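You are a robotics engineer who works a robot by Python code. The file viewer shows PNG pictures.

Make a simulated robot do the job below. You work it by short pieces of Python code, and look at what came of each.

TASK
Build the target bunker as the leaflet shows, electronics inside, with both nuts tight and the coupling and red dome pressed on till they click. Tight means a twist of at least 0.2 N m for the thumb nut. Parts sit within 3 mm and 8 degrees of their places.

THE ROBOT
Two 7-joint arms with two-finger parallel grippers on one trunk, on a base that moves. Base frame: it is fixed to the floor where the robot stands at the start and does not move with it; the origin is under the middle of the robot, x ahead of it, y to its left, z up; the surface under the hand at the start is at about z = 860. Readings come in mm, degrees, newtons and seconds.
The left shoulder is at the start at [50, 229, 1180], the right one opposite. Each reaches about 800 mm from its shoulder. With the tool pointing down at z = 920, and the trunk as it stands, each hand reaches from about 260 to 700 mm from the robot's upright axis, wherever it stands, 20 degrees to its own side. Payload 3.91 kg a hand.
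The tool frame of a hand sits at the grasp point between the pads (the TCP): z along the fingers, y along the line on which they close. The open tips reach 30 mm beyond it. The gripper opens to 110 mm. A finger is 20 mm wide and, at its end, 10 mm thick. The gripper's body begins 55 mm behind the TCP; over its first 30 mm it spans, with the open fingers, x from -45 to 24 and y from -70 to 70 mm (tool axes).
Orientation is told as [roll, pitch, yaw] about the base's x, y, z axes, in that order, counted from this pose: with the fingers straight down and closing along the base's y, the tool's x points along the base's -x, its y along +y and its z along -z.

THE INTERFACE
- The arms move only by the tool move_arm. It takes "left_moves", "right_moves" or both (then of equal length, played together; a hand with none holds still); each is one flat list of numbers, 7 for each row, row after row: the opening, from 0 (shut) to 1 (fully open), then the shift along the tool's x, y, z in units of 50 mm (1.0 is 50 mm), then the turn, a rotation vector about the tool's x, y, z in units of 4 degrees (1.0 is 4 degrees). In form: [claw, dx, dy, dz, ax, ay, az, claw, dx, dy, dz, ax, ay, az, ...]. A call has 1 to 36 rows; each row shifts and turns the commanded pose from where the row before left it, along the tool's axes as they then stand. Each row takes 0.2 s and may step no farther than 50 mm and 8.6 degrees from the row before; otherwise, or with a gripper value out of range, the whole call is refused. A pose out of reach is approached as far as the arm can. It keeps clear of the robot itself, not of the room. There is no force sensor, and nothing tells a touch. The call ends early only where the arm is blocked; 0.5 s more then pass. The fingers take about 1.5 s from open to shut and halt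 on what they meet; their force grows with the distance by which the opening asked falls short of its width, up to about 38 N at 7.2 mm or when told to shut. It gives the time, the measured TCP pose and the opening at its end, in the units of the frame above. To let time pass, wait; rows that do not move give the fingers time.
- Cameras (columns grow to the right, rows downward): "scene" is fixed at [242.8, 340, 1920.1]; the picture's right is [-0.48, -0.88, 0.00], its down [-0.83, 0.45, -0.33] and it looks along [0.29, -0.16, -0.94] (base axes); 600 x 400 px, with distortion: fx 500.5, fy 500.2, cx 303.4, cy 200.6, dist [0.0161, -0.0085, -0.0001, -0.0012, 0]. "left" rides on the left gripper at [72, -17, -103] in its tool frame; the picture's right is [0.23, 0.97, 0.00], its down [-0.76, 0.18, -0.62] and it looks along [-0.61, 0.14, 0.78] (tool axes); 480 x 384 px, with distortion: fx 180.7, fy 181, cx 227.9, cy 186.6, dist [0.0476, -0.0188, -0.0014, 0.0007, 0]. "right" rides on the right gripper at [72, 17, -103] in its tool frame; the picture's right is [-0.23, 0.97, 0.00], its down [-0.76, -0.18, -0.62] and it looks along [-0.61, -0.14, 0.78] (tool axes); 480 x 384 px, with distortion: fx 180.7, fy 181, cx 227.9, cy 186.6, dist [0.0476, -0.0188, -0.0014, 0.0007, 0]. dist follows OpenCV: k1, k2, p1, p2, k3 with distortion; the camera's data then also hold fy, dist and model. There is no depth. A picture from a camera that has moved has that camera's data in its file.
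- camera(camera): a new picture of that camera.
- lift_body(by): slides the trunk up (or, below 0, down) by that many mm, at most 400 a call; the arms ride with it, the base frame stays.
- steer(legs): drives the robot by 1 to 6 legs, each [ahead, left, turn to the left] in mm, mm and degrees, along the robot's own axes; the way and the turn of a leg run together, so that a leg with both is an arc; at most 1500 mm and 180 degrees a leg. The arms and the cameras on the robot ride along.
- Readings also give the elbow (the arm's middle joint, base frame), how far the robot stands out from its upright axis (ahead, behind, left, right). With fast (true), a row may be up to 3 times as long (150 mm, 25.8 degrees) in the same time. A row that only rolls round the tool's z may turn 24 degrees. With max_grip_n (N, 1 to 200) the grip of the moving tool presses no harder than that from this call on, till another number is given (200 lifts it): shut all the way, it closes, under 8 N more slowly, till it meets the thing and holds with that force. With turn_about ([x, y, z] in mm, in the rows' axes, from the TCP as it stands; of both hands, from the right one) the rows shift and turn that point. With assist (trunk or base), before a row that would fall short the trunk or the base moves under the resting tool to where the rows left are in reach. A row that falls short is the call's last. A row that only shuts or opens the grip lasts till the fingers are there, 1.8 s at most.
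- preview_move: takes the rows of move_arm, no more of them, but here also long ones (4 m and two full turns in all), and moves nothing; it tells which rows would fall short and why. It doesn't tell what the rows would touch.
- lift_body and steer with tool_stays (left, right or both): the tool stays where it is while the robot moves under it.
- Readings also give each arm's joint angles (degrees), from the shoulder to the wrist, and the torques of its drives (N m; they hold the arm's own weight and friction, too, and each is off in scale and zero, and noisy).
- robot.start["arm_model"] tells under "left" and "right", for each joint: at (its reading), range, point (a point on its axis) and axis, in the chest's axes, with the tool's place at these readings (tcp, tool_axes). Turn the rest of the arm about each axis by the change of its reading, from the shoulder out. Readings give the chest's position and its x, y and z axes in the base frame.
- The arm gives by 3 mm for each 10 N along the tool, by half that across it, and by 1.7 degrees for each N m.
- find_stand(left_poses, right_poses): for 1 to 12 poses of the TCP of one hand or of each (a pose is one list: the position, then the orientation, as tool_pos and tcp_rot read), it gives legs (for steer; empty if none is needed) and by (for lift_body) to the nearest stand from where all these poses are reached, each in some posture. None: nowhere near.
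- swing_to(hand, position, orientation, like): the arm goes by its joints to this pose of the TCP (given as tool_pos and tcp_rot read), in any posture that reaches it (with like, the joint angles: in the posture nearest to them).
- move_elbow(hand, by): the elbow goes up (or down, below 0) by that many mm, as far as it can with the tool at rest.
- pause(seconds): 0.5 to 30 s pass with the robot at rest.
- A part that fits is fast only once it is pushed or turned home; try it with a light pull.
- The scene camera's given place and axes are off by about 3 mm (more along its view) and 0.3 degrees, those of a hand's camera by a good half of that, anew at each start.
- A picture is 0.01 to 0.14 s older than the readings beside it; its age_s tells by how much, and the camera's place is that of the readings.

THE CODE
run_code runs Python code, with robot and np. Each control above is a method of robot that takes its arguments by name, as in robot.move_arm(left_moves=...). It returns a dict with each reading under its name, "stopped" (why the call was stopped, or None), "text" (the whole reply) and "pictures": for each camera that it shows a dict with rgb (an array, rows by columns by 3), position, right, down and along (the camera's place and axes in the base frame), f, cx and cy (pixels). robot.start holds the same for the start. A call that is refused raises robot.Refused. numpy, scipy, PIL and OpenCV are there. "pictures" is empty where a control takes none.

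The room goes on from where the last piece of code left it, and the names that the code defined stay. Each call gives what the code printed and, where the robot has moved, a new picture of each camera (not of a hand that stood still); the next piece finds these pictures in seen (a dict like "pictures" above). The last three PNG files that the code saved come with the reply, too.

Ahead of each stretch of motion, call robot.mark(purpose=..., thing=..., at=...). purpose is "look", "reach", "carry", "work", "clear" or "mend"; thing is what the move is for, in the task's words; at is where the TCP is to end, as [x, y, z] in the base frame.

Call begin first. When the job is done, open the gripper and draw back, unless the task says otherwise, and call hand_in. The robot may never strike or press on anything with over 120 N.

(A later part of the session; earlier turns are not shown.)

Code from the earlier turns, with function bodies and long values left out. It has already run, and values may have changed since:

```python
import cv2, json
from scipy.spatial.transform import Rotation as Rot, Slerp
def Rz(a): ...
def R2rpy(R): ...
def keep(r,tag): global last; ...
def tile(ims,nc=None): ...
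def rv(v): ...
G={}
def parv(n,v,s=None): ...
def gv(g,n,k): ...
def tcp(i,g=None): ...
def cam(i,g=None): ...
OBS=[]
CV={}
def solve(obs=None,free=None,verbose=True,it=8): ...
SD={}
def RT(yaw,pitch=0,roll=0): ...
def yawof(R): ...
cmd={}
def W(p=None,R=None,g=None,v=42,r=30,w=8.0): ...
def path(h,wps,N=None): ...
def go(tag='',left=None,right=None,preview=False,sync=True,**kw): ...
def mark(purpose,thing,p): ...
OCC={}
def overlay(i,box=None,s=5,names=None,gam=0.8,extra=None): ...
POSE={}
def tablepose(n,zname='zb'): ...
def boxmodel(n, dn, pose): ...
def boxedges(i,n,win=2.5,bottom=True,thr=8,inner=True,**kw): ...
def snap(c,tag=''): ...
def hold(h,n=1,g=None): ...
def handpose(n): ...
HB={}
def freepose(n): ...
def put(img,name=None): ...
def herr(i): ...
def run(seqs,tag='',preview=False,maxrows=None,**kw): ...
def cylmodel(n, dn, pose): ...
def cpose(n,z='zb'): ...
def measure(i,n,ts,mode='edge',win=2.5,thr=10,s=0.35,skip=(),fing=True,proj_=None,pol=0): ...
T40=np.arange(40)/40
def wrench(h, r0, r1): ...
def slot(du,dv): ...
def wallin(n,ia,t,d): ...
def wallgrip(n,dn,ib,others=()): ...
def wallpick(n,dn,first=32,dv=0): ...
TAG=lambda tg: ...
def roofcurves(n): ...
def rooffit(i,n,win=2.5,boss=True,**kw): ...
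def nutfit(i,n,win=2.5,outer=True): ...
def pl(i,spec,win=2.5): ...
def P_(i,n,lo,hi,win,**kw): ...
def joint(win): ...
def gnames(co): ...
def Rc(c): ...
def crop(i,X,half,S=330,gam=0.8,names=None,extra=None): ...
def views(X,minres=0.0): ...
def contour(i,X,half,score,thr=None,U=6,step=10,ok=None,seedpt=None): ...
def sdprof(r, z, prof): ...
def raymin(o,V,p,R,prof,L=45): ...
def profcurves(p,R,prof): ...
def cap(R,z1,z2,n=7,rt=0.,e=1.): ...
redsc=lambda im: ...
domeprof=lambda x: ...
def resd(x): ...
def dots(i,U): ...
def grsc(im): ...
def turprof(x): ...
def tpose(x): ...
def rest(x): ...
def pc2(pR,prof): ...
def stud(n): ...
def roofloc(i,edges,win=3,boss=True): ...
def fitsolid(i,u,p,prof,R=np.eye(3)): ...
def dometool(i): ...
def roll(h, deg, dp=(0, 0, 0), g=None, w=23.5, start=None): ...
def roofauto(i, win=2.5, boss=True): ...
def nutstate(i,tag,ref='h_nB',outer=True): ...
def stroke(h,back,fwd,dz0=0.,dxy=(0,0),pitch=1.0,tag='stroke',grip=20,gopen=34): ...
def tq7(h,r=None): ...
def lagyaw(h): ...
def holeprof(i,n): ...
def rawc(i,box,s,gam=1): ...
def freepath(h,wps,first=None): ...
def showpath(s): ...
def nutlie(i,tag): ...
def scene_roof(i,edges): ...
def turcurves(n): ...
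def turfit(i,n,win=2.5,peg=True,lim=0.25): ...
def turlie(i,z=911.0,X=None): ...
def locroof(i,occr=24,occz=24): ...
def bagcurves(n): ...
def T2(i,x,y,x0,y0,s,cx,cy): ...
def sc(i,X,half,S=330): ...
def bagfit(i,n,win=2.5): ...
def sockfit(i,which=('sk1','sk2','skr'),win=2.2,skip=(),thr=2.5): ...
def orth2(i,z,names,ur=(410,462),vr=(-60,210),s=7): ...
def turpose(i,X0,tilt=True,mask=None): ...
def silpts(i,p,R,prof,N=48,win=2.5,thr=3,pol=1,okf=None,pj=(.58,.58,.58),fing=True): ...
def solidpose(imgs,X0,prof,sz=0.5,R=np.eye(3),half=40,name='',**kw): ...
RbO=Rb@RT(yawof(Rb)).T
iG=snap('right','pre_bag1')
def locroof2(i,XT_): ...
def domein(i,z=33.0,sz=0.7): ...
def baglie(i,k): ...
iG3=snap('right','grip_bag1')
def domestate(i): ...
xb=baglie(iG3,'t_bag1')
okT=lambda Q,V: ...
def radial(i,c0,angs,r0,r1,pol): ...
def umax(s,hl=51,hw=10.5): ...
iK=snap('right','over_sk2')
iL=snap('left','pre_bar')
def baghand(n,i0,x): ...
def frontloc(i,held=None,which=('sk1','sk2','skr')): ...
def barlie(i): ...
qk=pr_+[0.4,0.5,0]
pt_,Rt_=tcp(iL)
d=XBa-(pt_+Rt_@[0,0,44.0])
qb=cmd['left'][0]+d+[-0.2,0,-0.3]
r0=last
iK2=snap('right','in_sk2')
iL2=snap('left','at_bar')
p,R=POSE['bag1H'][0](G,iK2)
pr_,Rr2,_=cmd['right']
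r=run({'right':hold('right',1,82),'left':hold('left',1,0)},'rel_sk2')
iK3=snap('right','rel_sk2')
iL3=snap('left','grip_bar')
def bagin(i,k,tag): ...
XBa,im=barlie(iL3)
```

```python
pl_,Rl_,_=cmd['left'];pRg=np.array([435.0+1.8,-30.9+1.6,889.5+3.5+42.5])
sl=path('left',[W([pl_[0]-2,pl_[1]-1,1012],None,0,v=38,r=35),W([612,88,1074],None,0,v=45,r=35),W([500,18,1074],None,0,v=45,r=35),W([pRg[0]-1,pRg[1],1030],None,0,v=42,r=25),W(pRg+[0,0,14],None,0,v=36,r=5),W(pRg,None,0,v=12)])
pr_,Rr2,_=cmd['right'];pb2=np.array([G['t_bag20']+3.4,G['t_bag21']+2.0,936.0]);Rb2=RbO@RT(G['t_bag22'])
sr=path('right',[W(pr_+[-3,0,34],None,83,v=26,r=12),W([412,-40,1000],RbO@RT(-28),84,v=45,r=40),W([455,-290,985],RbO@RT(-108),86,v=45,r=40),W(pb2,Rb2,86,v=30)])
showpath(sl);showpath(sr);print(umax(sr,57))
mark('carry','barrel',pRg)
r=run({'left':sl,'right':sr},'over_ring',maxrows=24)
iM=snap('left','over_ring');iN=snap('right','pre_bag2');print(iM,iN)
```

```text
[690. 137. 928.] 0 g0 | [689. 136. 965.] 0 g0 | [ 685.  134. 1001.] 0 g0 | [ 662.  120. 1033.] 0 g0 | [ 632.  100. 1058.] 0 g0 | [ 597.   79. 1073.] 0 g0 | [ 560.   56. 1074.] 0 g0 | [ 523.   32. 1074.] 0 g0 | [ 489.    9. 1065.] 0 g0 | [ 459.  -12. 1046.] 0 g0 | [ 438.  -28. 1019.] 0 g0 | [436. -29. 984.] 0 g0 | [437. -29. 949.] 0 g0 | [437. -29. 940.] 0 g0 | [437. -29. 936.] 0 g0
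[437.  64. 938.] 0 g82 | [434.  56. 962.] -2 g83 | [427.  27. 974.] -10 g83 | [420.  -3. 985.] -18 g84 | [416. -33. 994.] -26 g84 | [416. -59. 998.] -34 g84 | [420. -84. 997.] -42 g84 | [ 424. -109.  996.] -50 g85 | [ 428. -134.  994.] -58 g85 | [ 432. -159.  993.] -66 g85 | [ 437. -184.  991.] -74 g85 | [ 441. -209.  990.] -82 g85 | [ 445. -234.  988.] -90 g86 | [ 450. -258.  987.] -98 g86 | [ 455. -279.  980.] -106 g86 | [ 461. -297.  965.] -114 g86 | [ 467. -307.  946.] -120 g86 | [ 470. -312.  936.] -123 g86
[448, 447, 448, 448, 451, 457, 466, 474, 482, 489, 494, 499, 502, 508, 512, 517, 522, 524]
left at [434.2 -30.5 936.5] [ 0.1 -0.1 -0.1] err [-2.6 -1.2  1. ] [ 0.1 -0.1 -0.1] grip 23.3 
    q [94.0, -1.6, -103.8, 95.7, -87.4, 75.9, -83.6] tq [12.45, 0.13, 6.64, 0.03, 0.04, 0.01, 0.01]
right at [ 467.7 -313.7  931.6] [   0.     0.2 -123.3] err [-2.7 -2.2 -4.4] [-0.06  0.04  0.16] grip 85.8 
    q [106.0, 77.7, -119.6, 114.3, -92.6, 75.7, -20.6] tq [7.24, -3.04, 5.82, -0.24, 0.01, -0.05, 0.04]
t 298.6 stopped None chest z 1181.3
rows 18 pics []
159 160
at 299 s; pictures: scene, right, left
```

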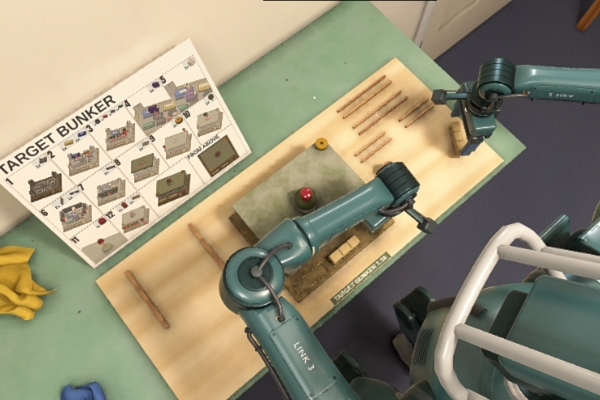

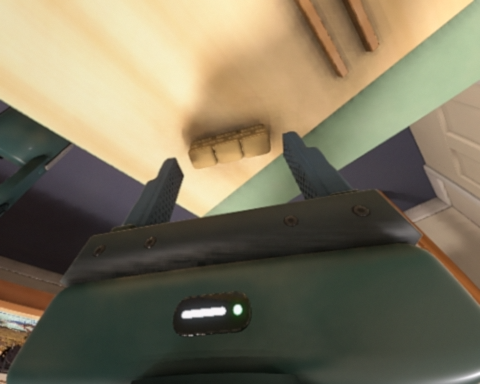

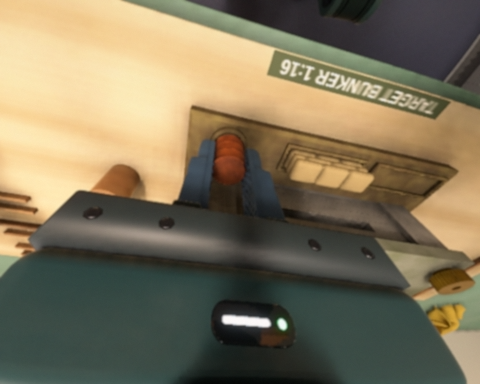

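```python
HB['h_bar']=np.diag([-1.,1,-1]);parv('h_bar',[0,0,42.5,0,0,0],[0.8,0.3,0.5,0.2,0.5,0.01]);cylmodel('barH','d_bar',handpose('h_bar'))
OCC['bag1_in']=([434.5,60.7,895.6],0,[10,36,12.3],157,10**6)
def ringloc(i):
    p,R=POSE['barH'][0](G,i);c=cam(i);BP=[[12.5,0],[12.5,35.4]]
    for rep in range(3):
        sockfit(i,('sk1','sk2'),win=2.5 if rep==0 else 1.8)
        X=CV['skr'](G,T40,i);V=X-c['position'];V/=np.linalg.norm(V,axis=1,keepdims=True);dd=raymin(c['position'],V,p,np.eye(3),BP,40)
        measure(i,'skr',T40[dd>2.0],'line',2,2.5,pol=1,s=0.3)
        solve(obs=[o for o in OBS if o['i']==i and o['n'].startswith('sk')],free=[f'i{i}_'],verbose=False)
    print(i,'tcp',tcp(i)[0].round(2),R2rpy(tcp(i)[1]).round(2),'herr',herr(i).round(2),'sd',[round(float(SD[f'i{i}_{k}']),2) for k in range(3)])
ringloc(iM)
def barin(i,z=42.5):
    p,R=tcp(i);BP=[[G['d_bar0'],0],[G['d_bar0'],G['d_bar1']]]
    x,ims=solidpose([i],p+R@[0,0,z],BP,sz=0.3,R=R@np.diag([-1.,1,-1]),half=34,name='barrel',pol=1,pj=(-.6,.75,.25),thr=2);print('in hand',(R.T@(x-p)).round(2));return x,ims[0]
x0_,im0=barin(iL3);XM,im=barin(iM)
xb2=baglie(iN,'t_bag2')
put(overlay(iM,(160,80,470,230),6));put(tile([im0,im,overlay(iN,(160,100,310,210),4)],3))
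```

```text
159 tcp [434.   -30.89 936.05] [0.06 0.   0.03] herr [-2.8  -1.59  0.55] sd [0.21, 0.21, 0.47]
barrel [688.47 136.07 867.36] med 0.24 [18]
in hand [ 0.55  0.25 42.49]
barrel [433.16 -29.9  893.6 ] med 0.99 [17]
in hand [ 0.85  0.95 42.46]
bag [ 465.1  -313.79 -121.54] in tool [-2.12 -1.11 64.12] hand yaw -123.35
at 299 s; pictures: v157.png, v158.png
```

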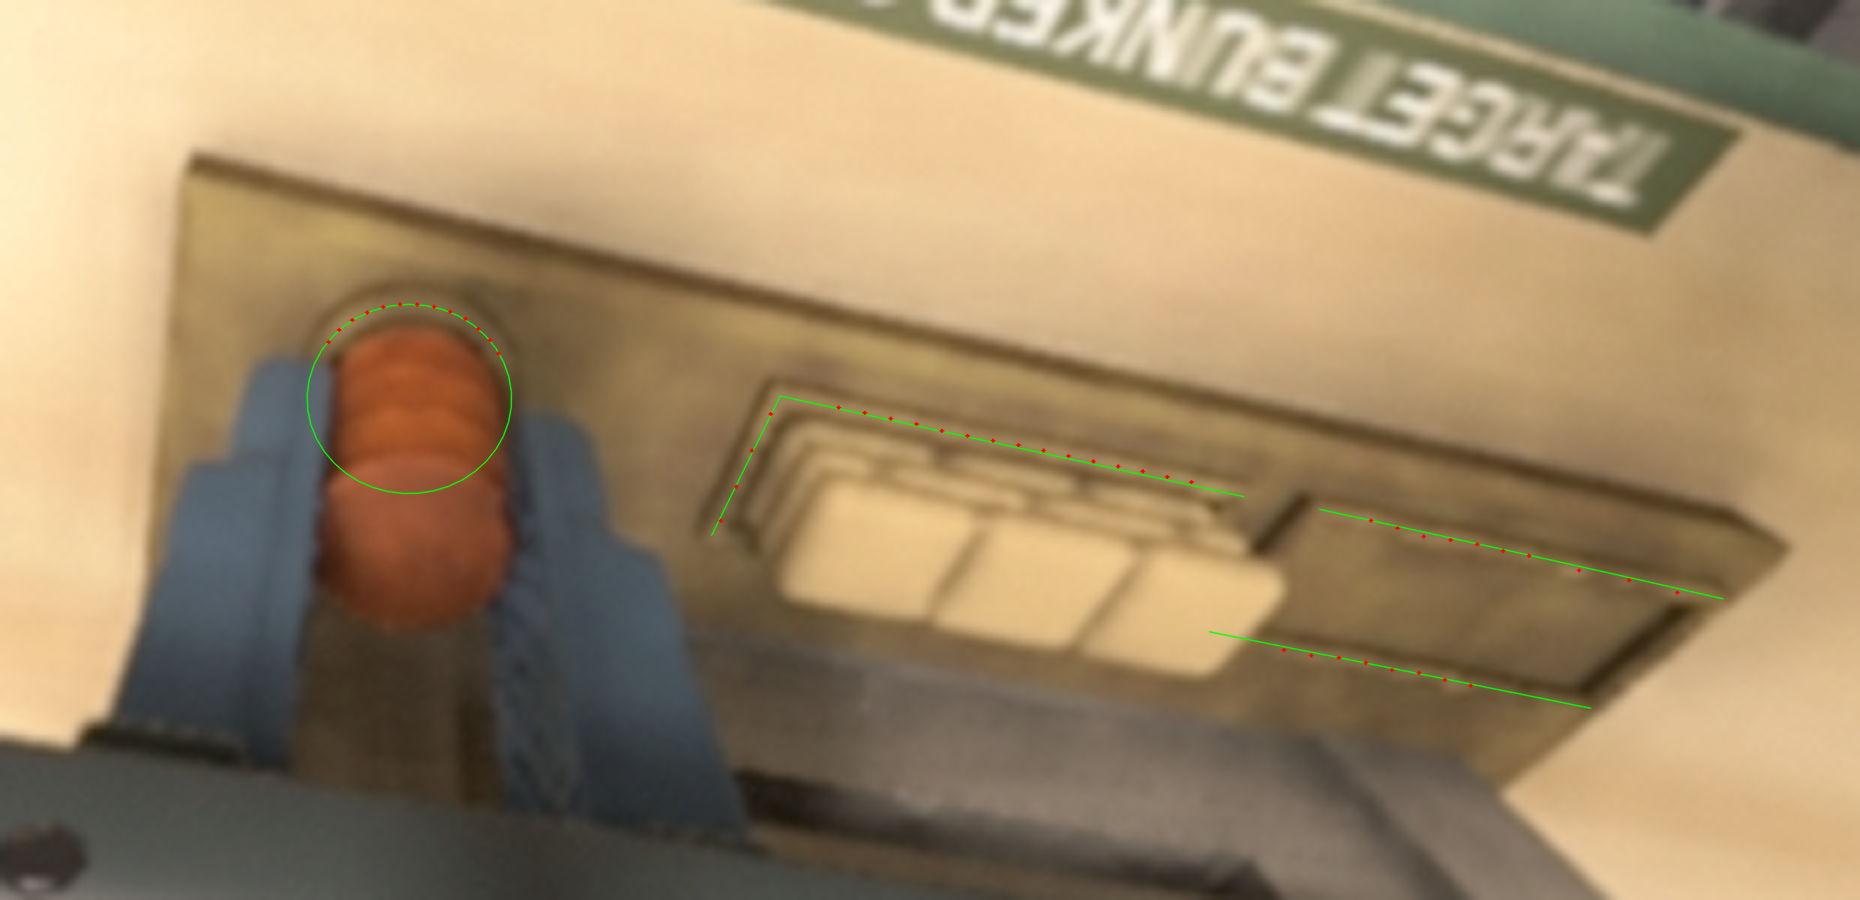

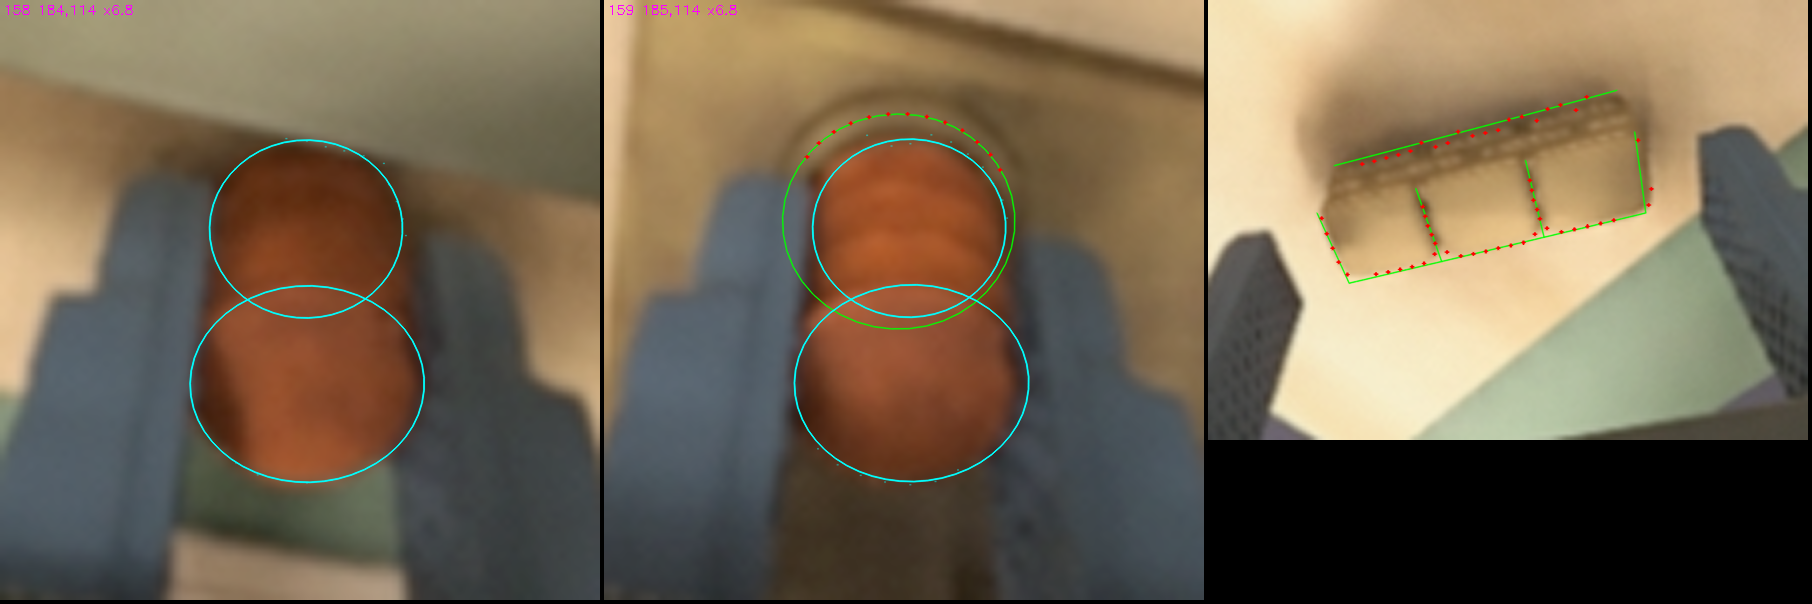

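```python
def baglie2(i,k):
    n=f'bagM{i}';parv('c_'+n+'_',gv(G,k,3),[4,4,4]);boxmodel(n,'d_bag',tablepose('c_'+n+'_'));bagcurves(n)
    for rep in range(3):
        boxedges(i,n,2.5,bottom=False,thr=4,inner=False)
        for j in (0,1): measure(i,f'{n}S{j}',np.linspace(.25,.75,5),'line',2.5,4,skip=(n,),s=0.3)
        solve(obs=[o for o in OBS if o['n'].startswith(n)],free=['c_'+n+'_'],verbose=False)
    x=gv(G,'c_'+n+'_',3);pt,Rt=tcp(i);print('bag',x.round(2),'in tool',(Rt.T@(np.r_[x[:2],G['zb']]-pt)).round(2),'hand yaw',round(yawof(Rt),2));return x
baglie2(iG,'t_bag1');baglie2(iG3,'t_bag1');xb2=baglie2(iN,'t_bag2')
xb2[2]=(xb2[2]+G['t_bag22'])/2
pt_,Rt_=tcp(iN);d=np.r_[xb2[:2],G['zb']]-(pt_+Rt_@[0,0,38.6]);print(d);assert np.abs(d[:2]).max()<3.5
pr_,Rr2,_=cmd['right'];qb=pr_+d;Rq=Rz(xb2[2]-yawof(Rt_))@Rr2
ql=cmd['left'][0]+[1.1,0.1,0];r0=last
r=go('in_ring',left=[W(ql+[0,0,-2],None,v=3,r=1),W(ql+[0,0,-11.0],None,v=4)],right=[W(qb,Rq,84,v=11)],sync=False);print(wrench('left',r0,r))
iM2=snap('left','in_ring');iN2=snap('right','at_bag2')
ringloc(iM2);XM,im=barin(iM2);xb2=baglie2(iN2,'t_bag2');put(tile([im,overlay(iN2,(160,100,310,210),5)],3))
```

```text
bag [ 417.16 -111.09  -78.37] in tool [ 0.17  0.66 63.83] hand yaw -78.46
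bag [ 416.87 -112.08  -78.48] in tool [ 0.36 -0.24 38.84] hand yaw -78.5
bag [ 465.31 -313.48 -122.06] in tool [-1.75 -1.1  64.13] hand yaw -123.35
[ -1.82388537  -0.75518839 -25.53369287]
left at [436.3 -31.2 925.2] [ 0.1 -0.1  0. ] err [-1.6 -2.   0.7] [ 0.1 -0.1  0. ] grip 23.3 
    q [93.0, -1.7, -104.7, 95.0, -88.4, 75.1, -84.0] tq [11.78, -0.62, 5.59, 0.22, -0.01, -0.04, 0.06]
right at [ 464.7 -314.6  906.3] [-1.000e-01  2.000e-01 -1.227e+02] err [-3.9 -2.4 -4.2] [-0.01  0.12  0.17] grip 84.0 
    q [102.6, 77.0, -120.8, 113.4, -94.8, 71.7, -20.9] tq [7.11, -2.04, 5.73, -0.24, -0.1, -0.06, 0.01]
t 299.8 stopped None chest z 1181.4
rows 5 pics []
[-0.1 -0.5 -3.1]
161 tcp [436.12 -30.47 925.68] [ 0.07 -0.05 -0.  ] herr [-1.78 -1.27  1.18] sd [0.29, 0.31, 0.53]
barrel [435.87 -29.92 883.18] med 0.46 [17]
in hand [ 0.29  0.51 42.5 ]
bag [ 465.25 -313.51 -121.88] in tool [ 0.57 -0.45 39.23] hand yaw -122.68
at 300 s; pictures: scene, right, left, v159.png
```

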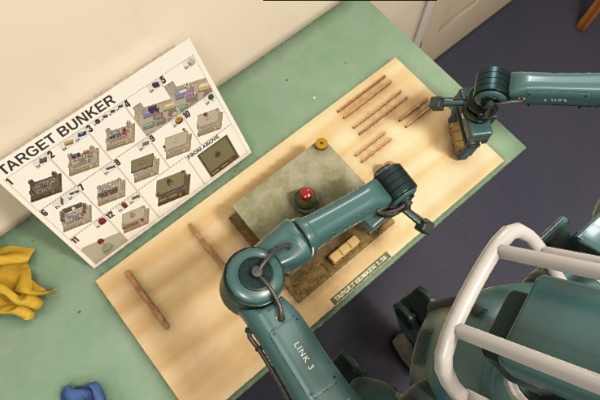

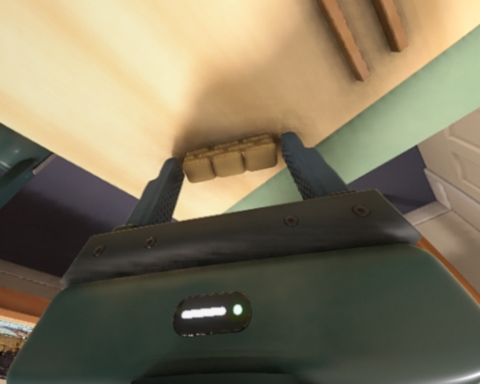

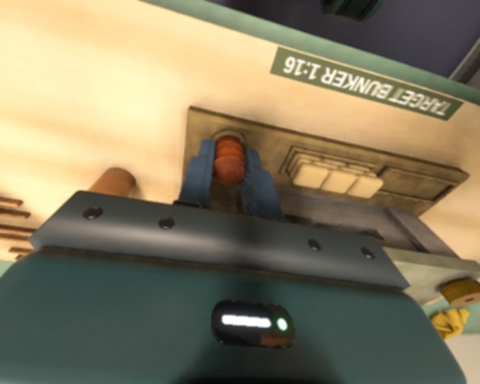

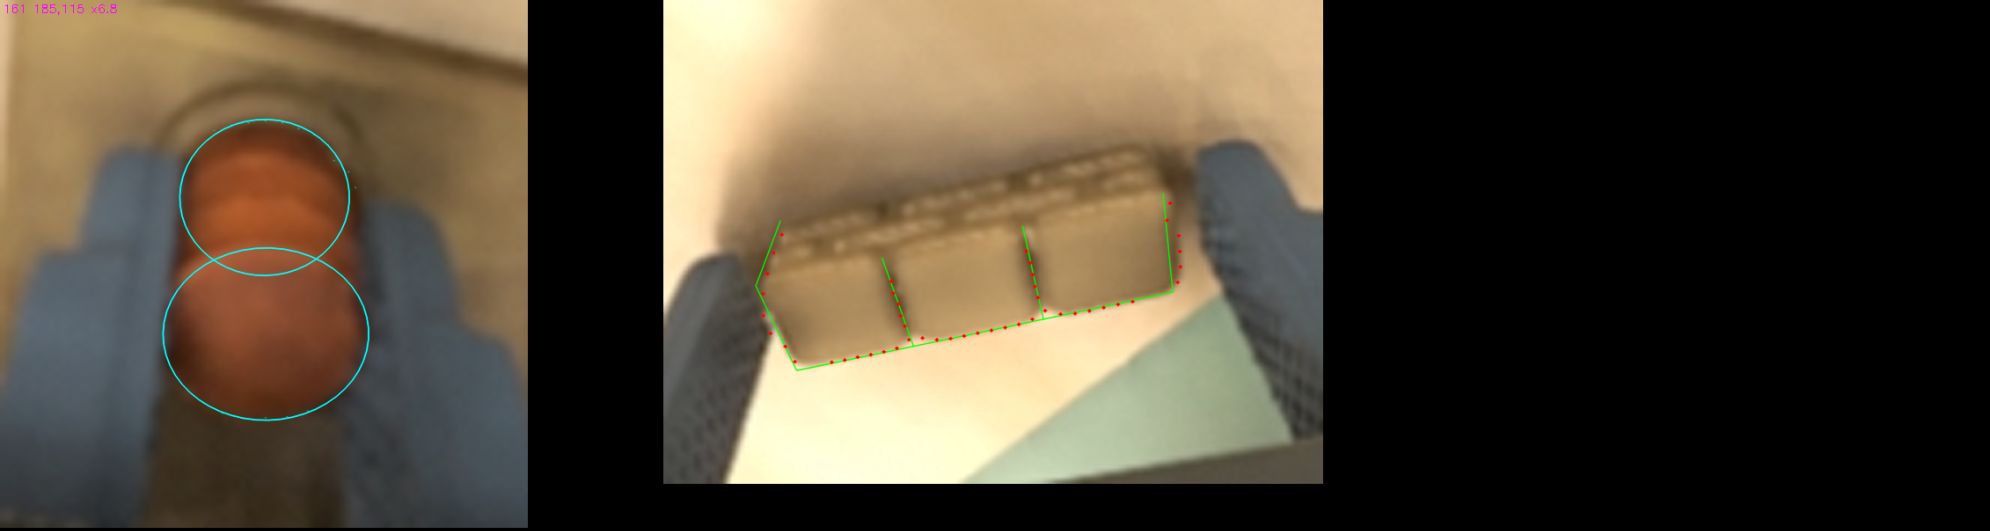

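```python
mark('clear','barrel',cmd['left'][0]+[0,0,40])
r=run({'left':hold('left',1,38),'right':hold('right',1,0)},'rel_ring')
iM3=snap('left','rel_ring');iN3=snap('right','grip_bag2')
ringloc(iM3);XM,im=barin(iM3,42.0);xb2=baglie2(iN3,'t_bag2');put(tile([im,overlay(iN3,(160,100,310,210),5)],3))
pl_,Rl_,_=cmd['left'];pLend=np.array([400.,380.,1040.])
sl=path('left',[W(pl_+[-2,0,40],None,40,v=26,r=12),W([410,90,1030],None,56,v=46,r=60),W(pLend,None,80,v=46)])
pr_,Rr2,_=cmd['right'];pS1=np.array([434.7+3.9,151.1+2.6,934.6]);RS1=rv([-0.1,0.3,0])@RbO@RT(-0.25)
sr=path('right',[W(pr_+[-2,4,45],RbO@RT(-118),0,v=26,r=22),W([415,-140,990],RbO@RT(-66),0,v=45,r=40),W([408,70,988],RbO@RT(-12),0,v=45,r=40),W(pS1+[0,0,14],RS1,0,v=36,r=8),W(pS1,RS1,0,v=10)])
showpath(sl);showpath(sr);print(umax(sr))
```

```text
left at [435.9 -30.9 924.9] [ 0.1 -0.1  0. ] err [-2.  -1.7  0.4] [ 0.1 -0.1  0. ] grip 38.2 
    q [92.9, -1.6, -104.8, 95.3, -88.5, 75.0, -83.8] tq [12.61, -0.68, 6.43, -0.04, 0.01, 0.06, 0.01]
right at [ 464.6 -314.8  906.1] [-1.000e-01  2.000e-01 -1.227e+02] err [-4.  -2.6 -4.4] [-0.01  0.12  0.17] grip 70.5 
    q [102.6, 77.1, -120.8, 113.4, -94.8, 71.7, -20.9] tq [7.45, -2.72, 5.71, -0.34, -0.02, -0.04, 0.03]
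t 300.9 stopped None chest z 1181.3
rows 1 pics []
163 tcp [435.48 -29.74 924.75] [ 0.07 -0.09  0.06] herr [-2.42 -0.54  0.25] sd [0.24, 0.15, 0.39]
barrel [436.11 -29.88 882.8 ] med 0.8 [47]
in hand [-0.57 -0.19 41.96]
bag [ 464.79 -313.15 -122.67] in tool [ 0.86 -1.   38.99] hand yaw -122.69
[437. -29. 936.] 0 g39 | [436. -28. 960.] 0 g40 | [429.   3. 982.] 0 g44 | [ 421.   40. 1002.] 0 g49 | [ 414.   78. 1019.] 0 g54 | [ 410.  119. 1029.] 0 g58 | [ 408.  161. 1032.] 0 g62 | [ 406.  203. 1034.] 0 g65 | [ 405.  245. 1035.] 0 g69 | [ 403.  287. 1037.] 0 g72 | [ 402.  329. 1038.] 0 g76 | [ 401.  363. 1039.] 0 g79 | [ 400.  380. 1040.] 0 g80
[ 468. -311.  923.] -122 g0 | [ 466. -306.  947.] -119 g0 | [ 461. -289.  960.] -112 g0 | [ 453. -264.  965.] -104 g0 | [ 445. -239.  970.] -97 g0 | [ 438. -214.  975.] -89 g0 | [ 430. -189.  980.] -81 g0 | [ 423. -165.  985.] -74 g0 | [ 418. -139.  988.] -66 g0 | [ 414. -110.  990.] -58 g0 | [413. -80. 989.] -51 g0 | [412. -51. 989.] -43 g0 | [411. -21. 989.] -35 g0 | [410.   9. 989.] -28 g0 | [409.  39. 988.] -20 g0 | [411.  67. 984.] -12 g0 | [419.  99. 974.] -8 g0 | [429. 129. 960.] -4 g0 | [438. 153. 946.] 0 g0 | [439. 154. 938.] 0 g0 | [439. 154. 935.] 0 g0
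[517, 516, 512, 505, 497, 489, 482, 475, 468, 463, 459, 454, 449, 443, 437, 432, 436, 443, 449, 449, 449]
at 301 s; pictures: scene, right, left, v160.png
```

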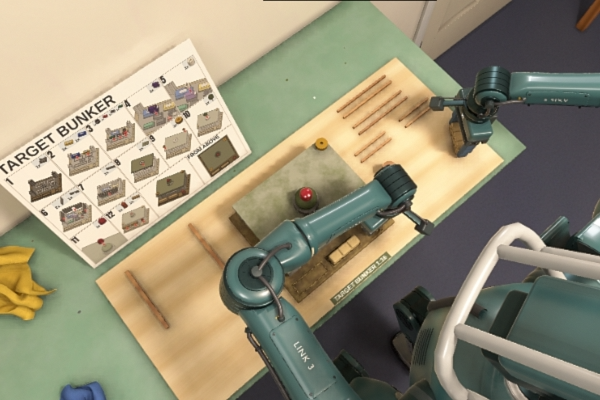

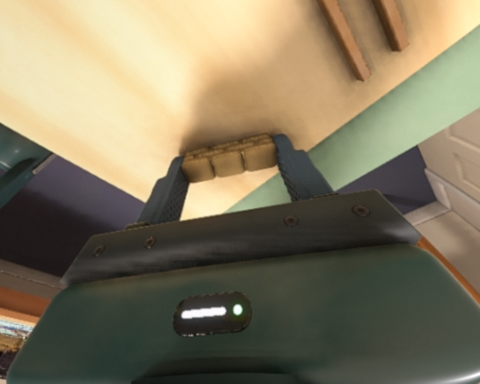

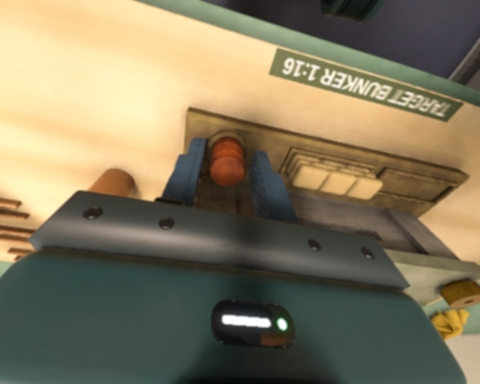

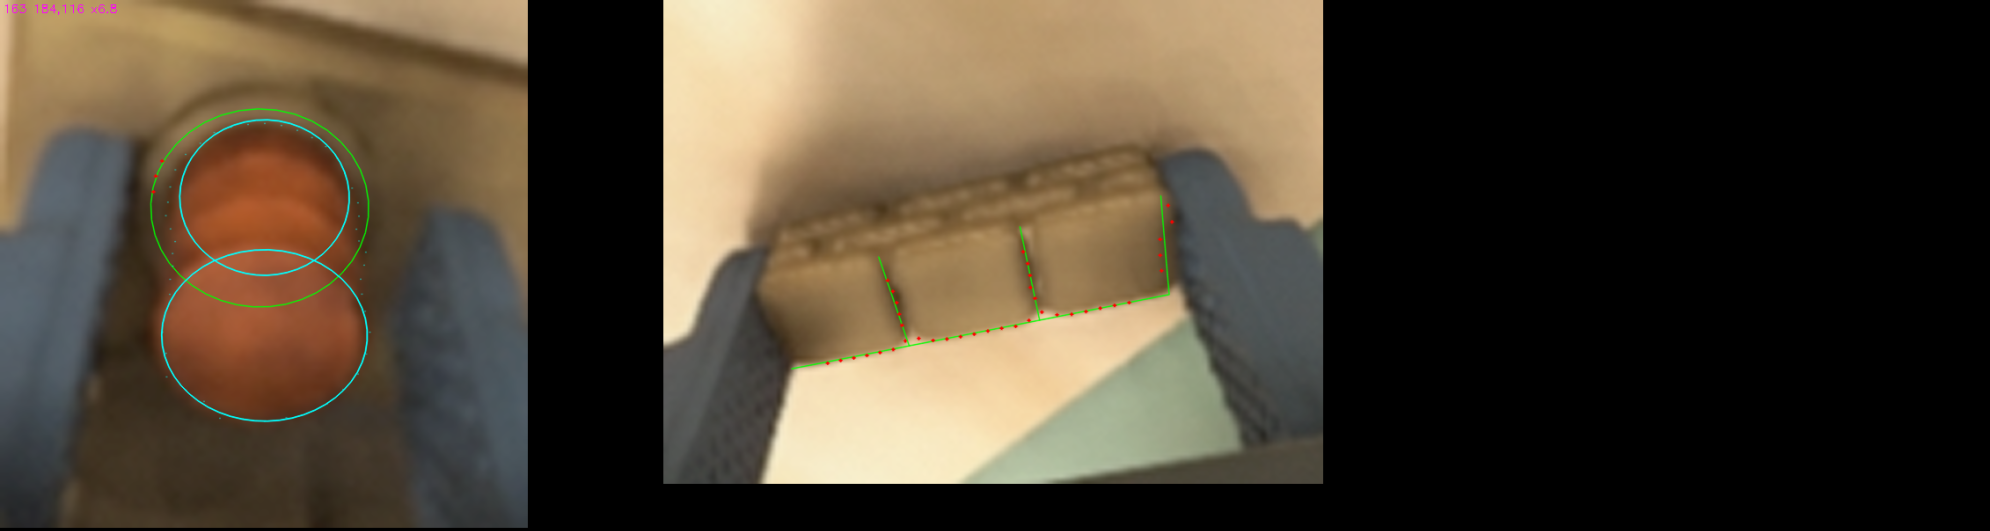

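```python
mark('carry','sandbag',pS1)
baghand('bag2',iN3,xb2);G['h_bag20']=0.5;G['h_bag21']=-0.2
r=run({'left':sl,'right':sr},'over_sk1',maxrows=24)
iP=snap('right','over_sk1');iPl=snap('left','back')
frontloc(iP,'bag2H')
p,R=POSE['bag2H'][0](G,iP);print('bag',p.round(2),R2rpy(R@np.diag([-1.,1,-1])).round(2),'socket',gv(G,'k_1',3))
put(overlay(iP,(0,60,360,230),5,names=[k for k in CV if k.startswith('bag2H')]))
put(tile([rawc(i,(165,115,300,195),7,0.8) for i in (iN3,iP)],2))
```

```text
[ 0.86 -1.   38.99] [-0.01 -0.28 -0.02]
left at [ 398.5  379.4 1039.8] [ 0.1  0.  -0.4] err [-1.5 -0.6 -0.2] [ 0.1 -0.  -0.4] grip 79.9 
    q [109.5, 83.3, -98.7, 132.7, -81.2, 96.4, -130.7] tq [6.11, -3.31, 5.43, -0.54, 0.03, 0.01, 0.02]
right at [434.2 151.  928.5] [0.1 0.1 0.1] err [-4.4 -2.7 -6.1] [-0.03 -0.05  0.35] grip 70.5 
    q [95.7, -2.4, -105.9, 95.3, -85.5, 73.3, -83.9] tq [11.55, -0.14, 6.11, -1.05, -0.07, -0.07, 0.09]
t 305.4 stopped None chest z 1179.2
rows 21 pics []
165 tcp [433.47 150.92 929.87] [0.08 0.16 0.16] herr [-5.13 -2.78 -4.73] sd [0.22, 0.52, 0.43]
bag [432.86 150.77 890.88] [ 0.09 -0.13  0.18] socket [ 4.34542939e+02  1.51151294e+02 -2.20607813e-01]
at 305 s; pictures: scene, right, left, v161.png, v162.png
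```

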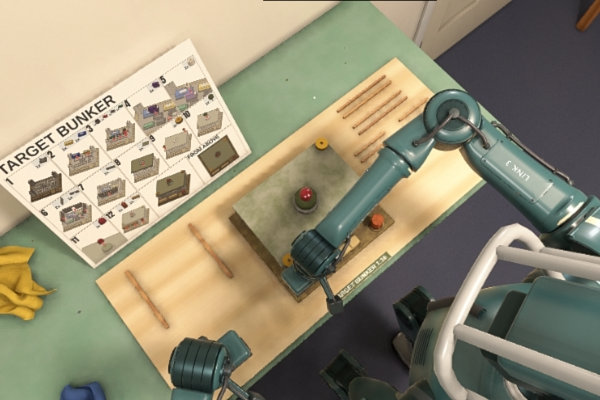

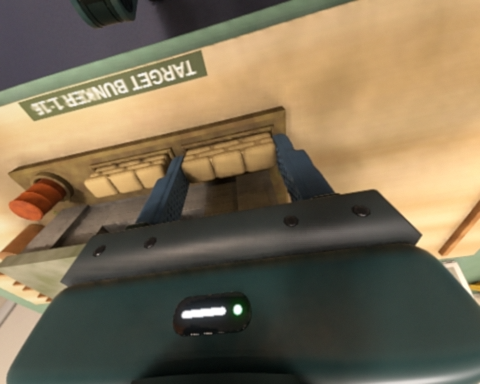

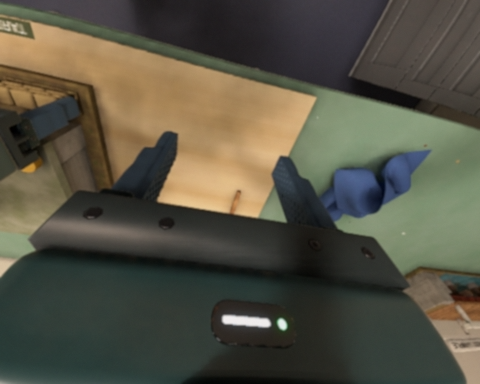

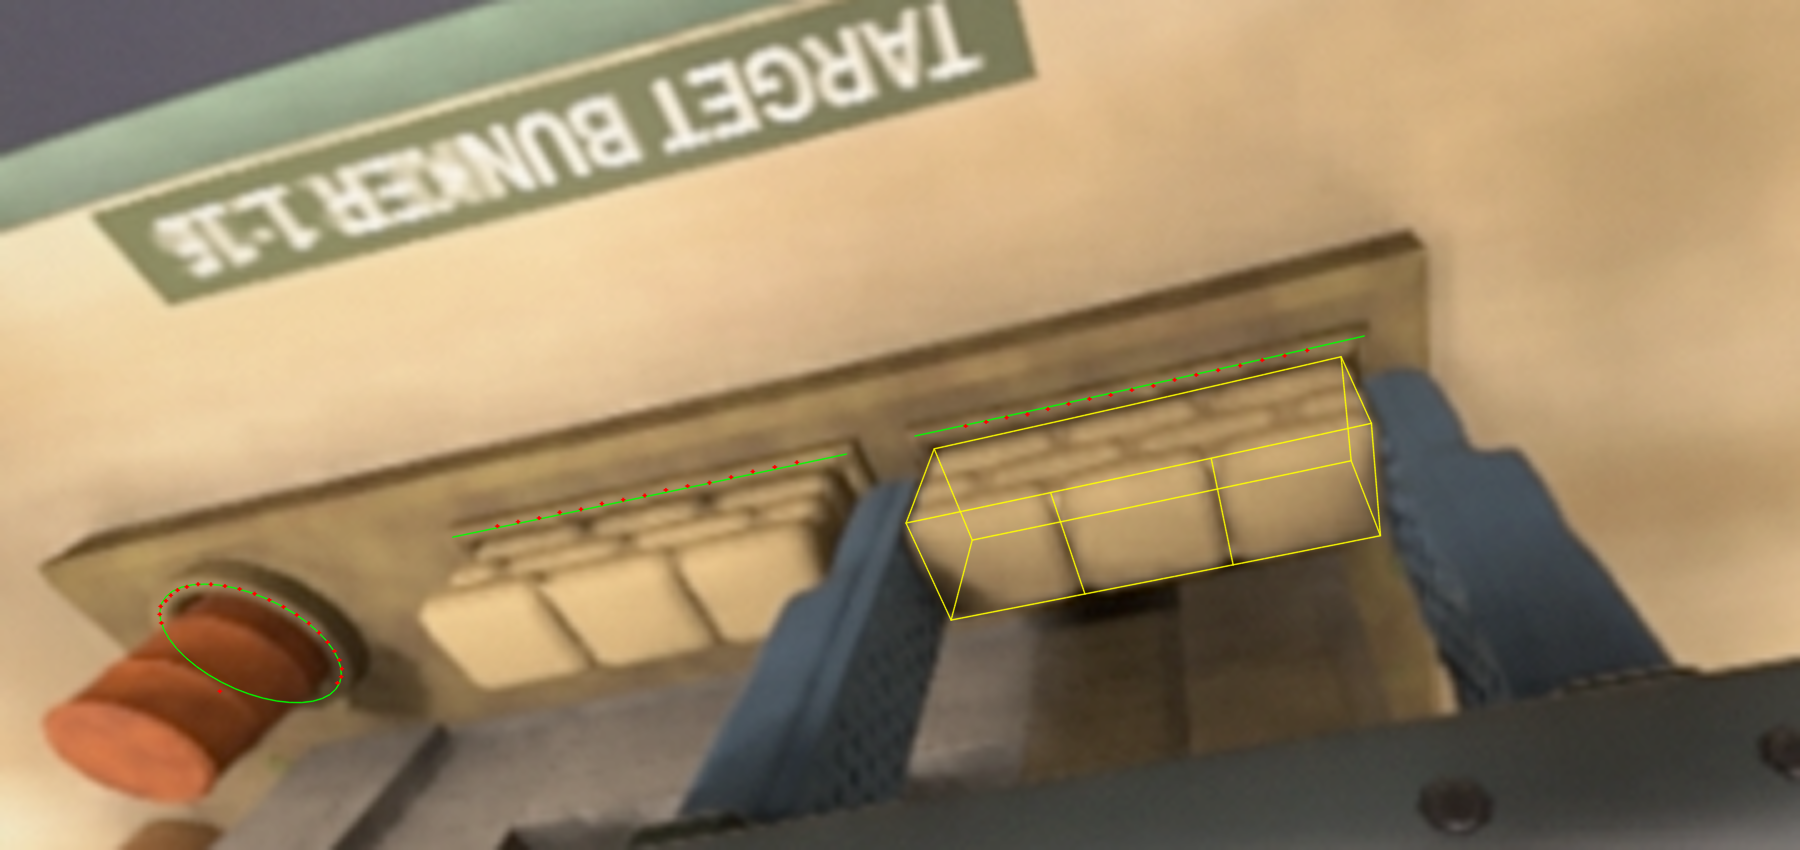

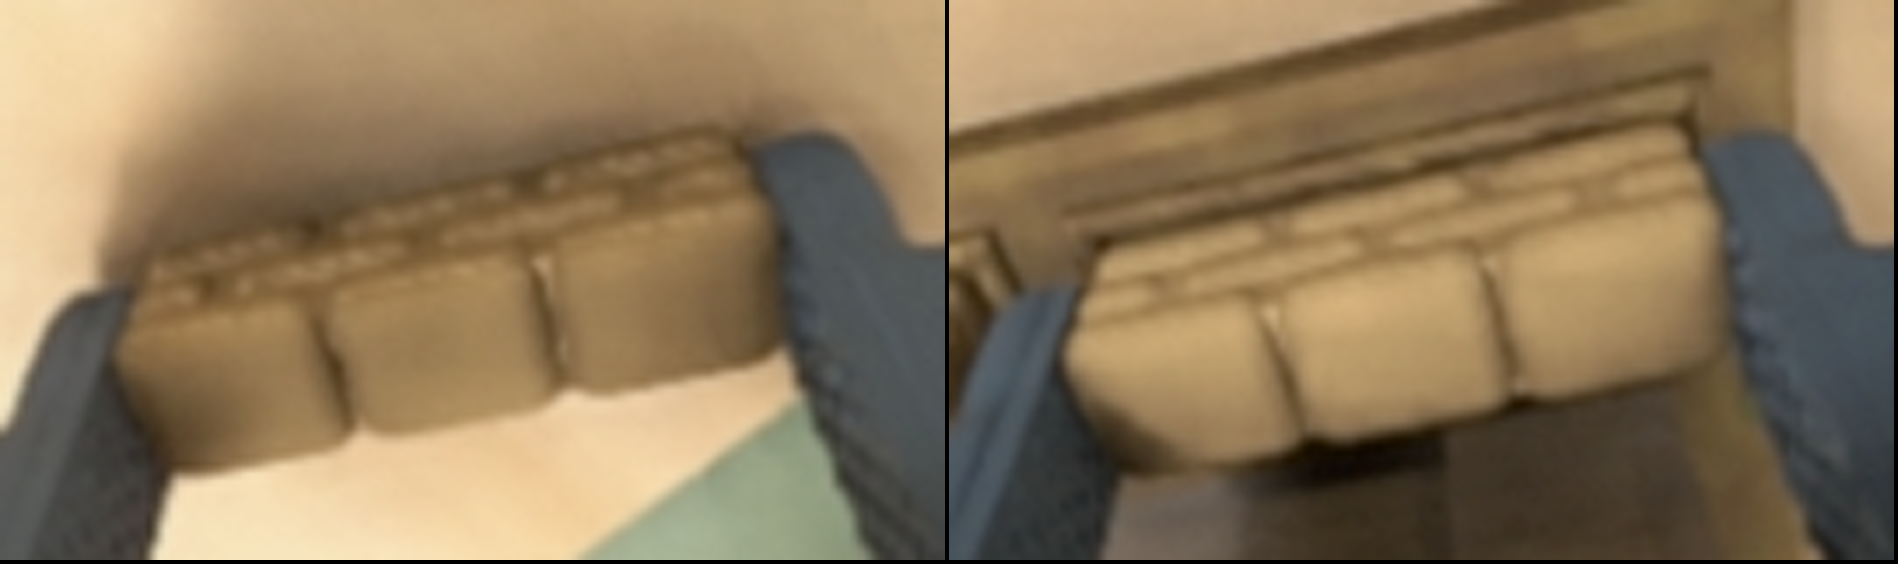

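```python
pr_,Rr2,_=cmd['right'];qk=pr_+[1.5,0.35,0];Rk=Rz(-0.35)@Rr2;r0=last
r=run({'right':[(qk,Rk,0.)]+[(qk+[0,0,-z],Rk,0.) for z in (1.5,4.5,7.2,8.4)]},'in_sk1');print(wrench('right',r0,r))
iP2=snap('right','in_sk1');frontloc(iP2,'bag2H')
p,R=POSE['bag2H'][0](G,iP2);print('bag',p.round(2),R2rpy(R@np.diag([-1.,1,-1])).round(2))
put(tile([rawc(i,(165,115,300,195),7,0.8) for i in (iK2,iP2)],2))
```

```text
right at [435.9 151.2 922.4] [ 0.2  0.1 -0.4] err [-4.2 -2.8 -3.8] [ 0.07 -0.05  0.2 ] grip 70.5 
    q [94.9, -2.6, -106.6, 94.5, -86.2, 72.8, -83.7] tq [11.4, -0.07, 6.04, -0.94, 0.06, -0.08, 0.03]
t 306.9 stopped None chest z 1179.2
rows 5 pics []
[-0.5 -0.2 -0.1]
167 tcp [435.38 151.67 922.7 ] [ 0.14  0.04 -0.35] herr [-4.72 -2.38 -3.5 ] sd [0.21, 0.53, 0.42]
bag [434.85 151.57 883.71] [ 0.15 -0.24 -0.33]
at 307 s; pictures: scene, right, v163.png
```

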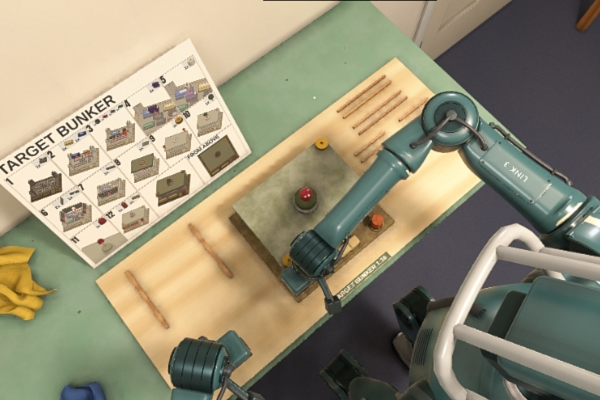

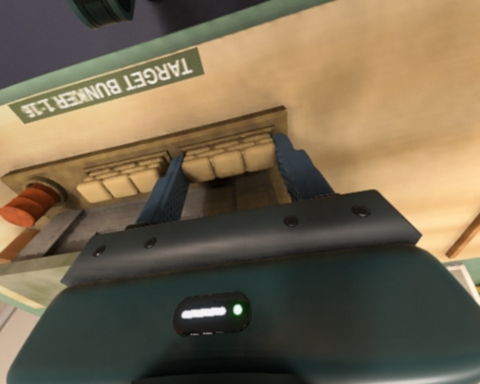

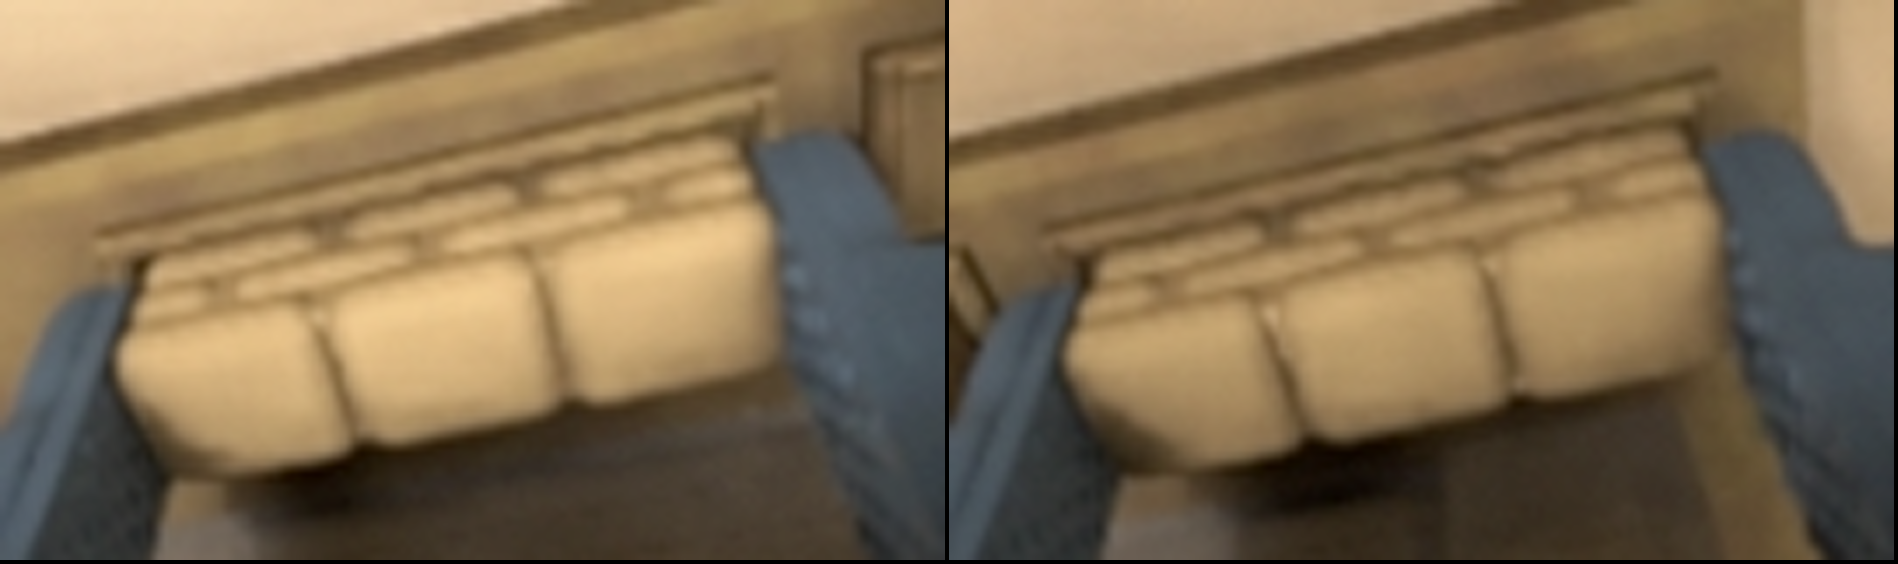

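```python
pr_,Rr2,_=cmd['right'];pRend=np.array([395.,-150.,1045.])
mark('clear','sandbag',pRend)
s=freepath('right',[W(pr_+[-2,0,36],None,80,v=20,r=10),W([405,80,1020],None,84,v=42,r=45),W(pRend,None,90,v=45)],79);showpath(s)
r=run({'right':s},'end',maxrows=20)
iE=snap('scene','end');iEr=snap('right','end');iEl=snap('left','end')
put(cv2.resize(cam(iE)['rgb'],None,fx=3,fy=3,interpolation=cv2.INTER_CUBIC))
put(overlay(iE,(215,125,410,310),9,gam=0.9))
put(tile([rawc(iEr,(0,0,480,260),2,0.85),rawc(iEl,(0,0,480,260),2,0.85)],2))
```

```text
[440. 154. 926.] -1 g79 | [440. 154. 936.] -1 g79 | [438. 154. 955.] -1 g80 | [429. 135. 977.] -1 g81 | [ 416.  105. 1000.] -1 g83 | [ 407.   70. 1017.] -1 g84 | [ 403.   28. 1026.] -1 g85 | [ 401.  -14. 1030.] -1 g86 | [ 399.  -57. 1035.] -1 g88 | [ 397.  -99. 1039.] -1 g89 | [ 396. -133. 1043.] -1 g90 | [ 395. -150. 1045.] -1 g90
right at [ 391.1 -151.8 1041.6] [ 0.1 -0.3 -0.2] err [-3.9 -1.8 -3.4] [-0.03 -0.45  0.4 ] grip 89.8 
    q [112.0, 62.3, -101.7, 137.5, -77.5, 87.8, -105.7] tq [7.59, -2.36, 4.9, -1.55, -0.01, -0.11, 0.1]
t 310.2 stopped None chest z 1180.0
rows 12 pics []
at 310 s; pictures: scene, right, v164.png, v165.png, v166.png
```

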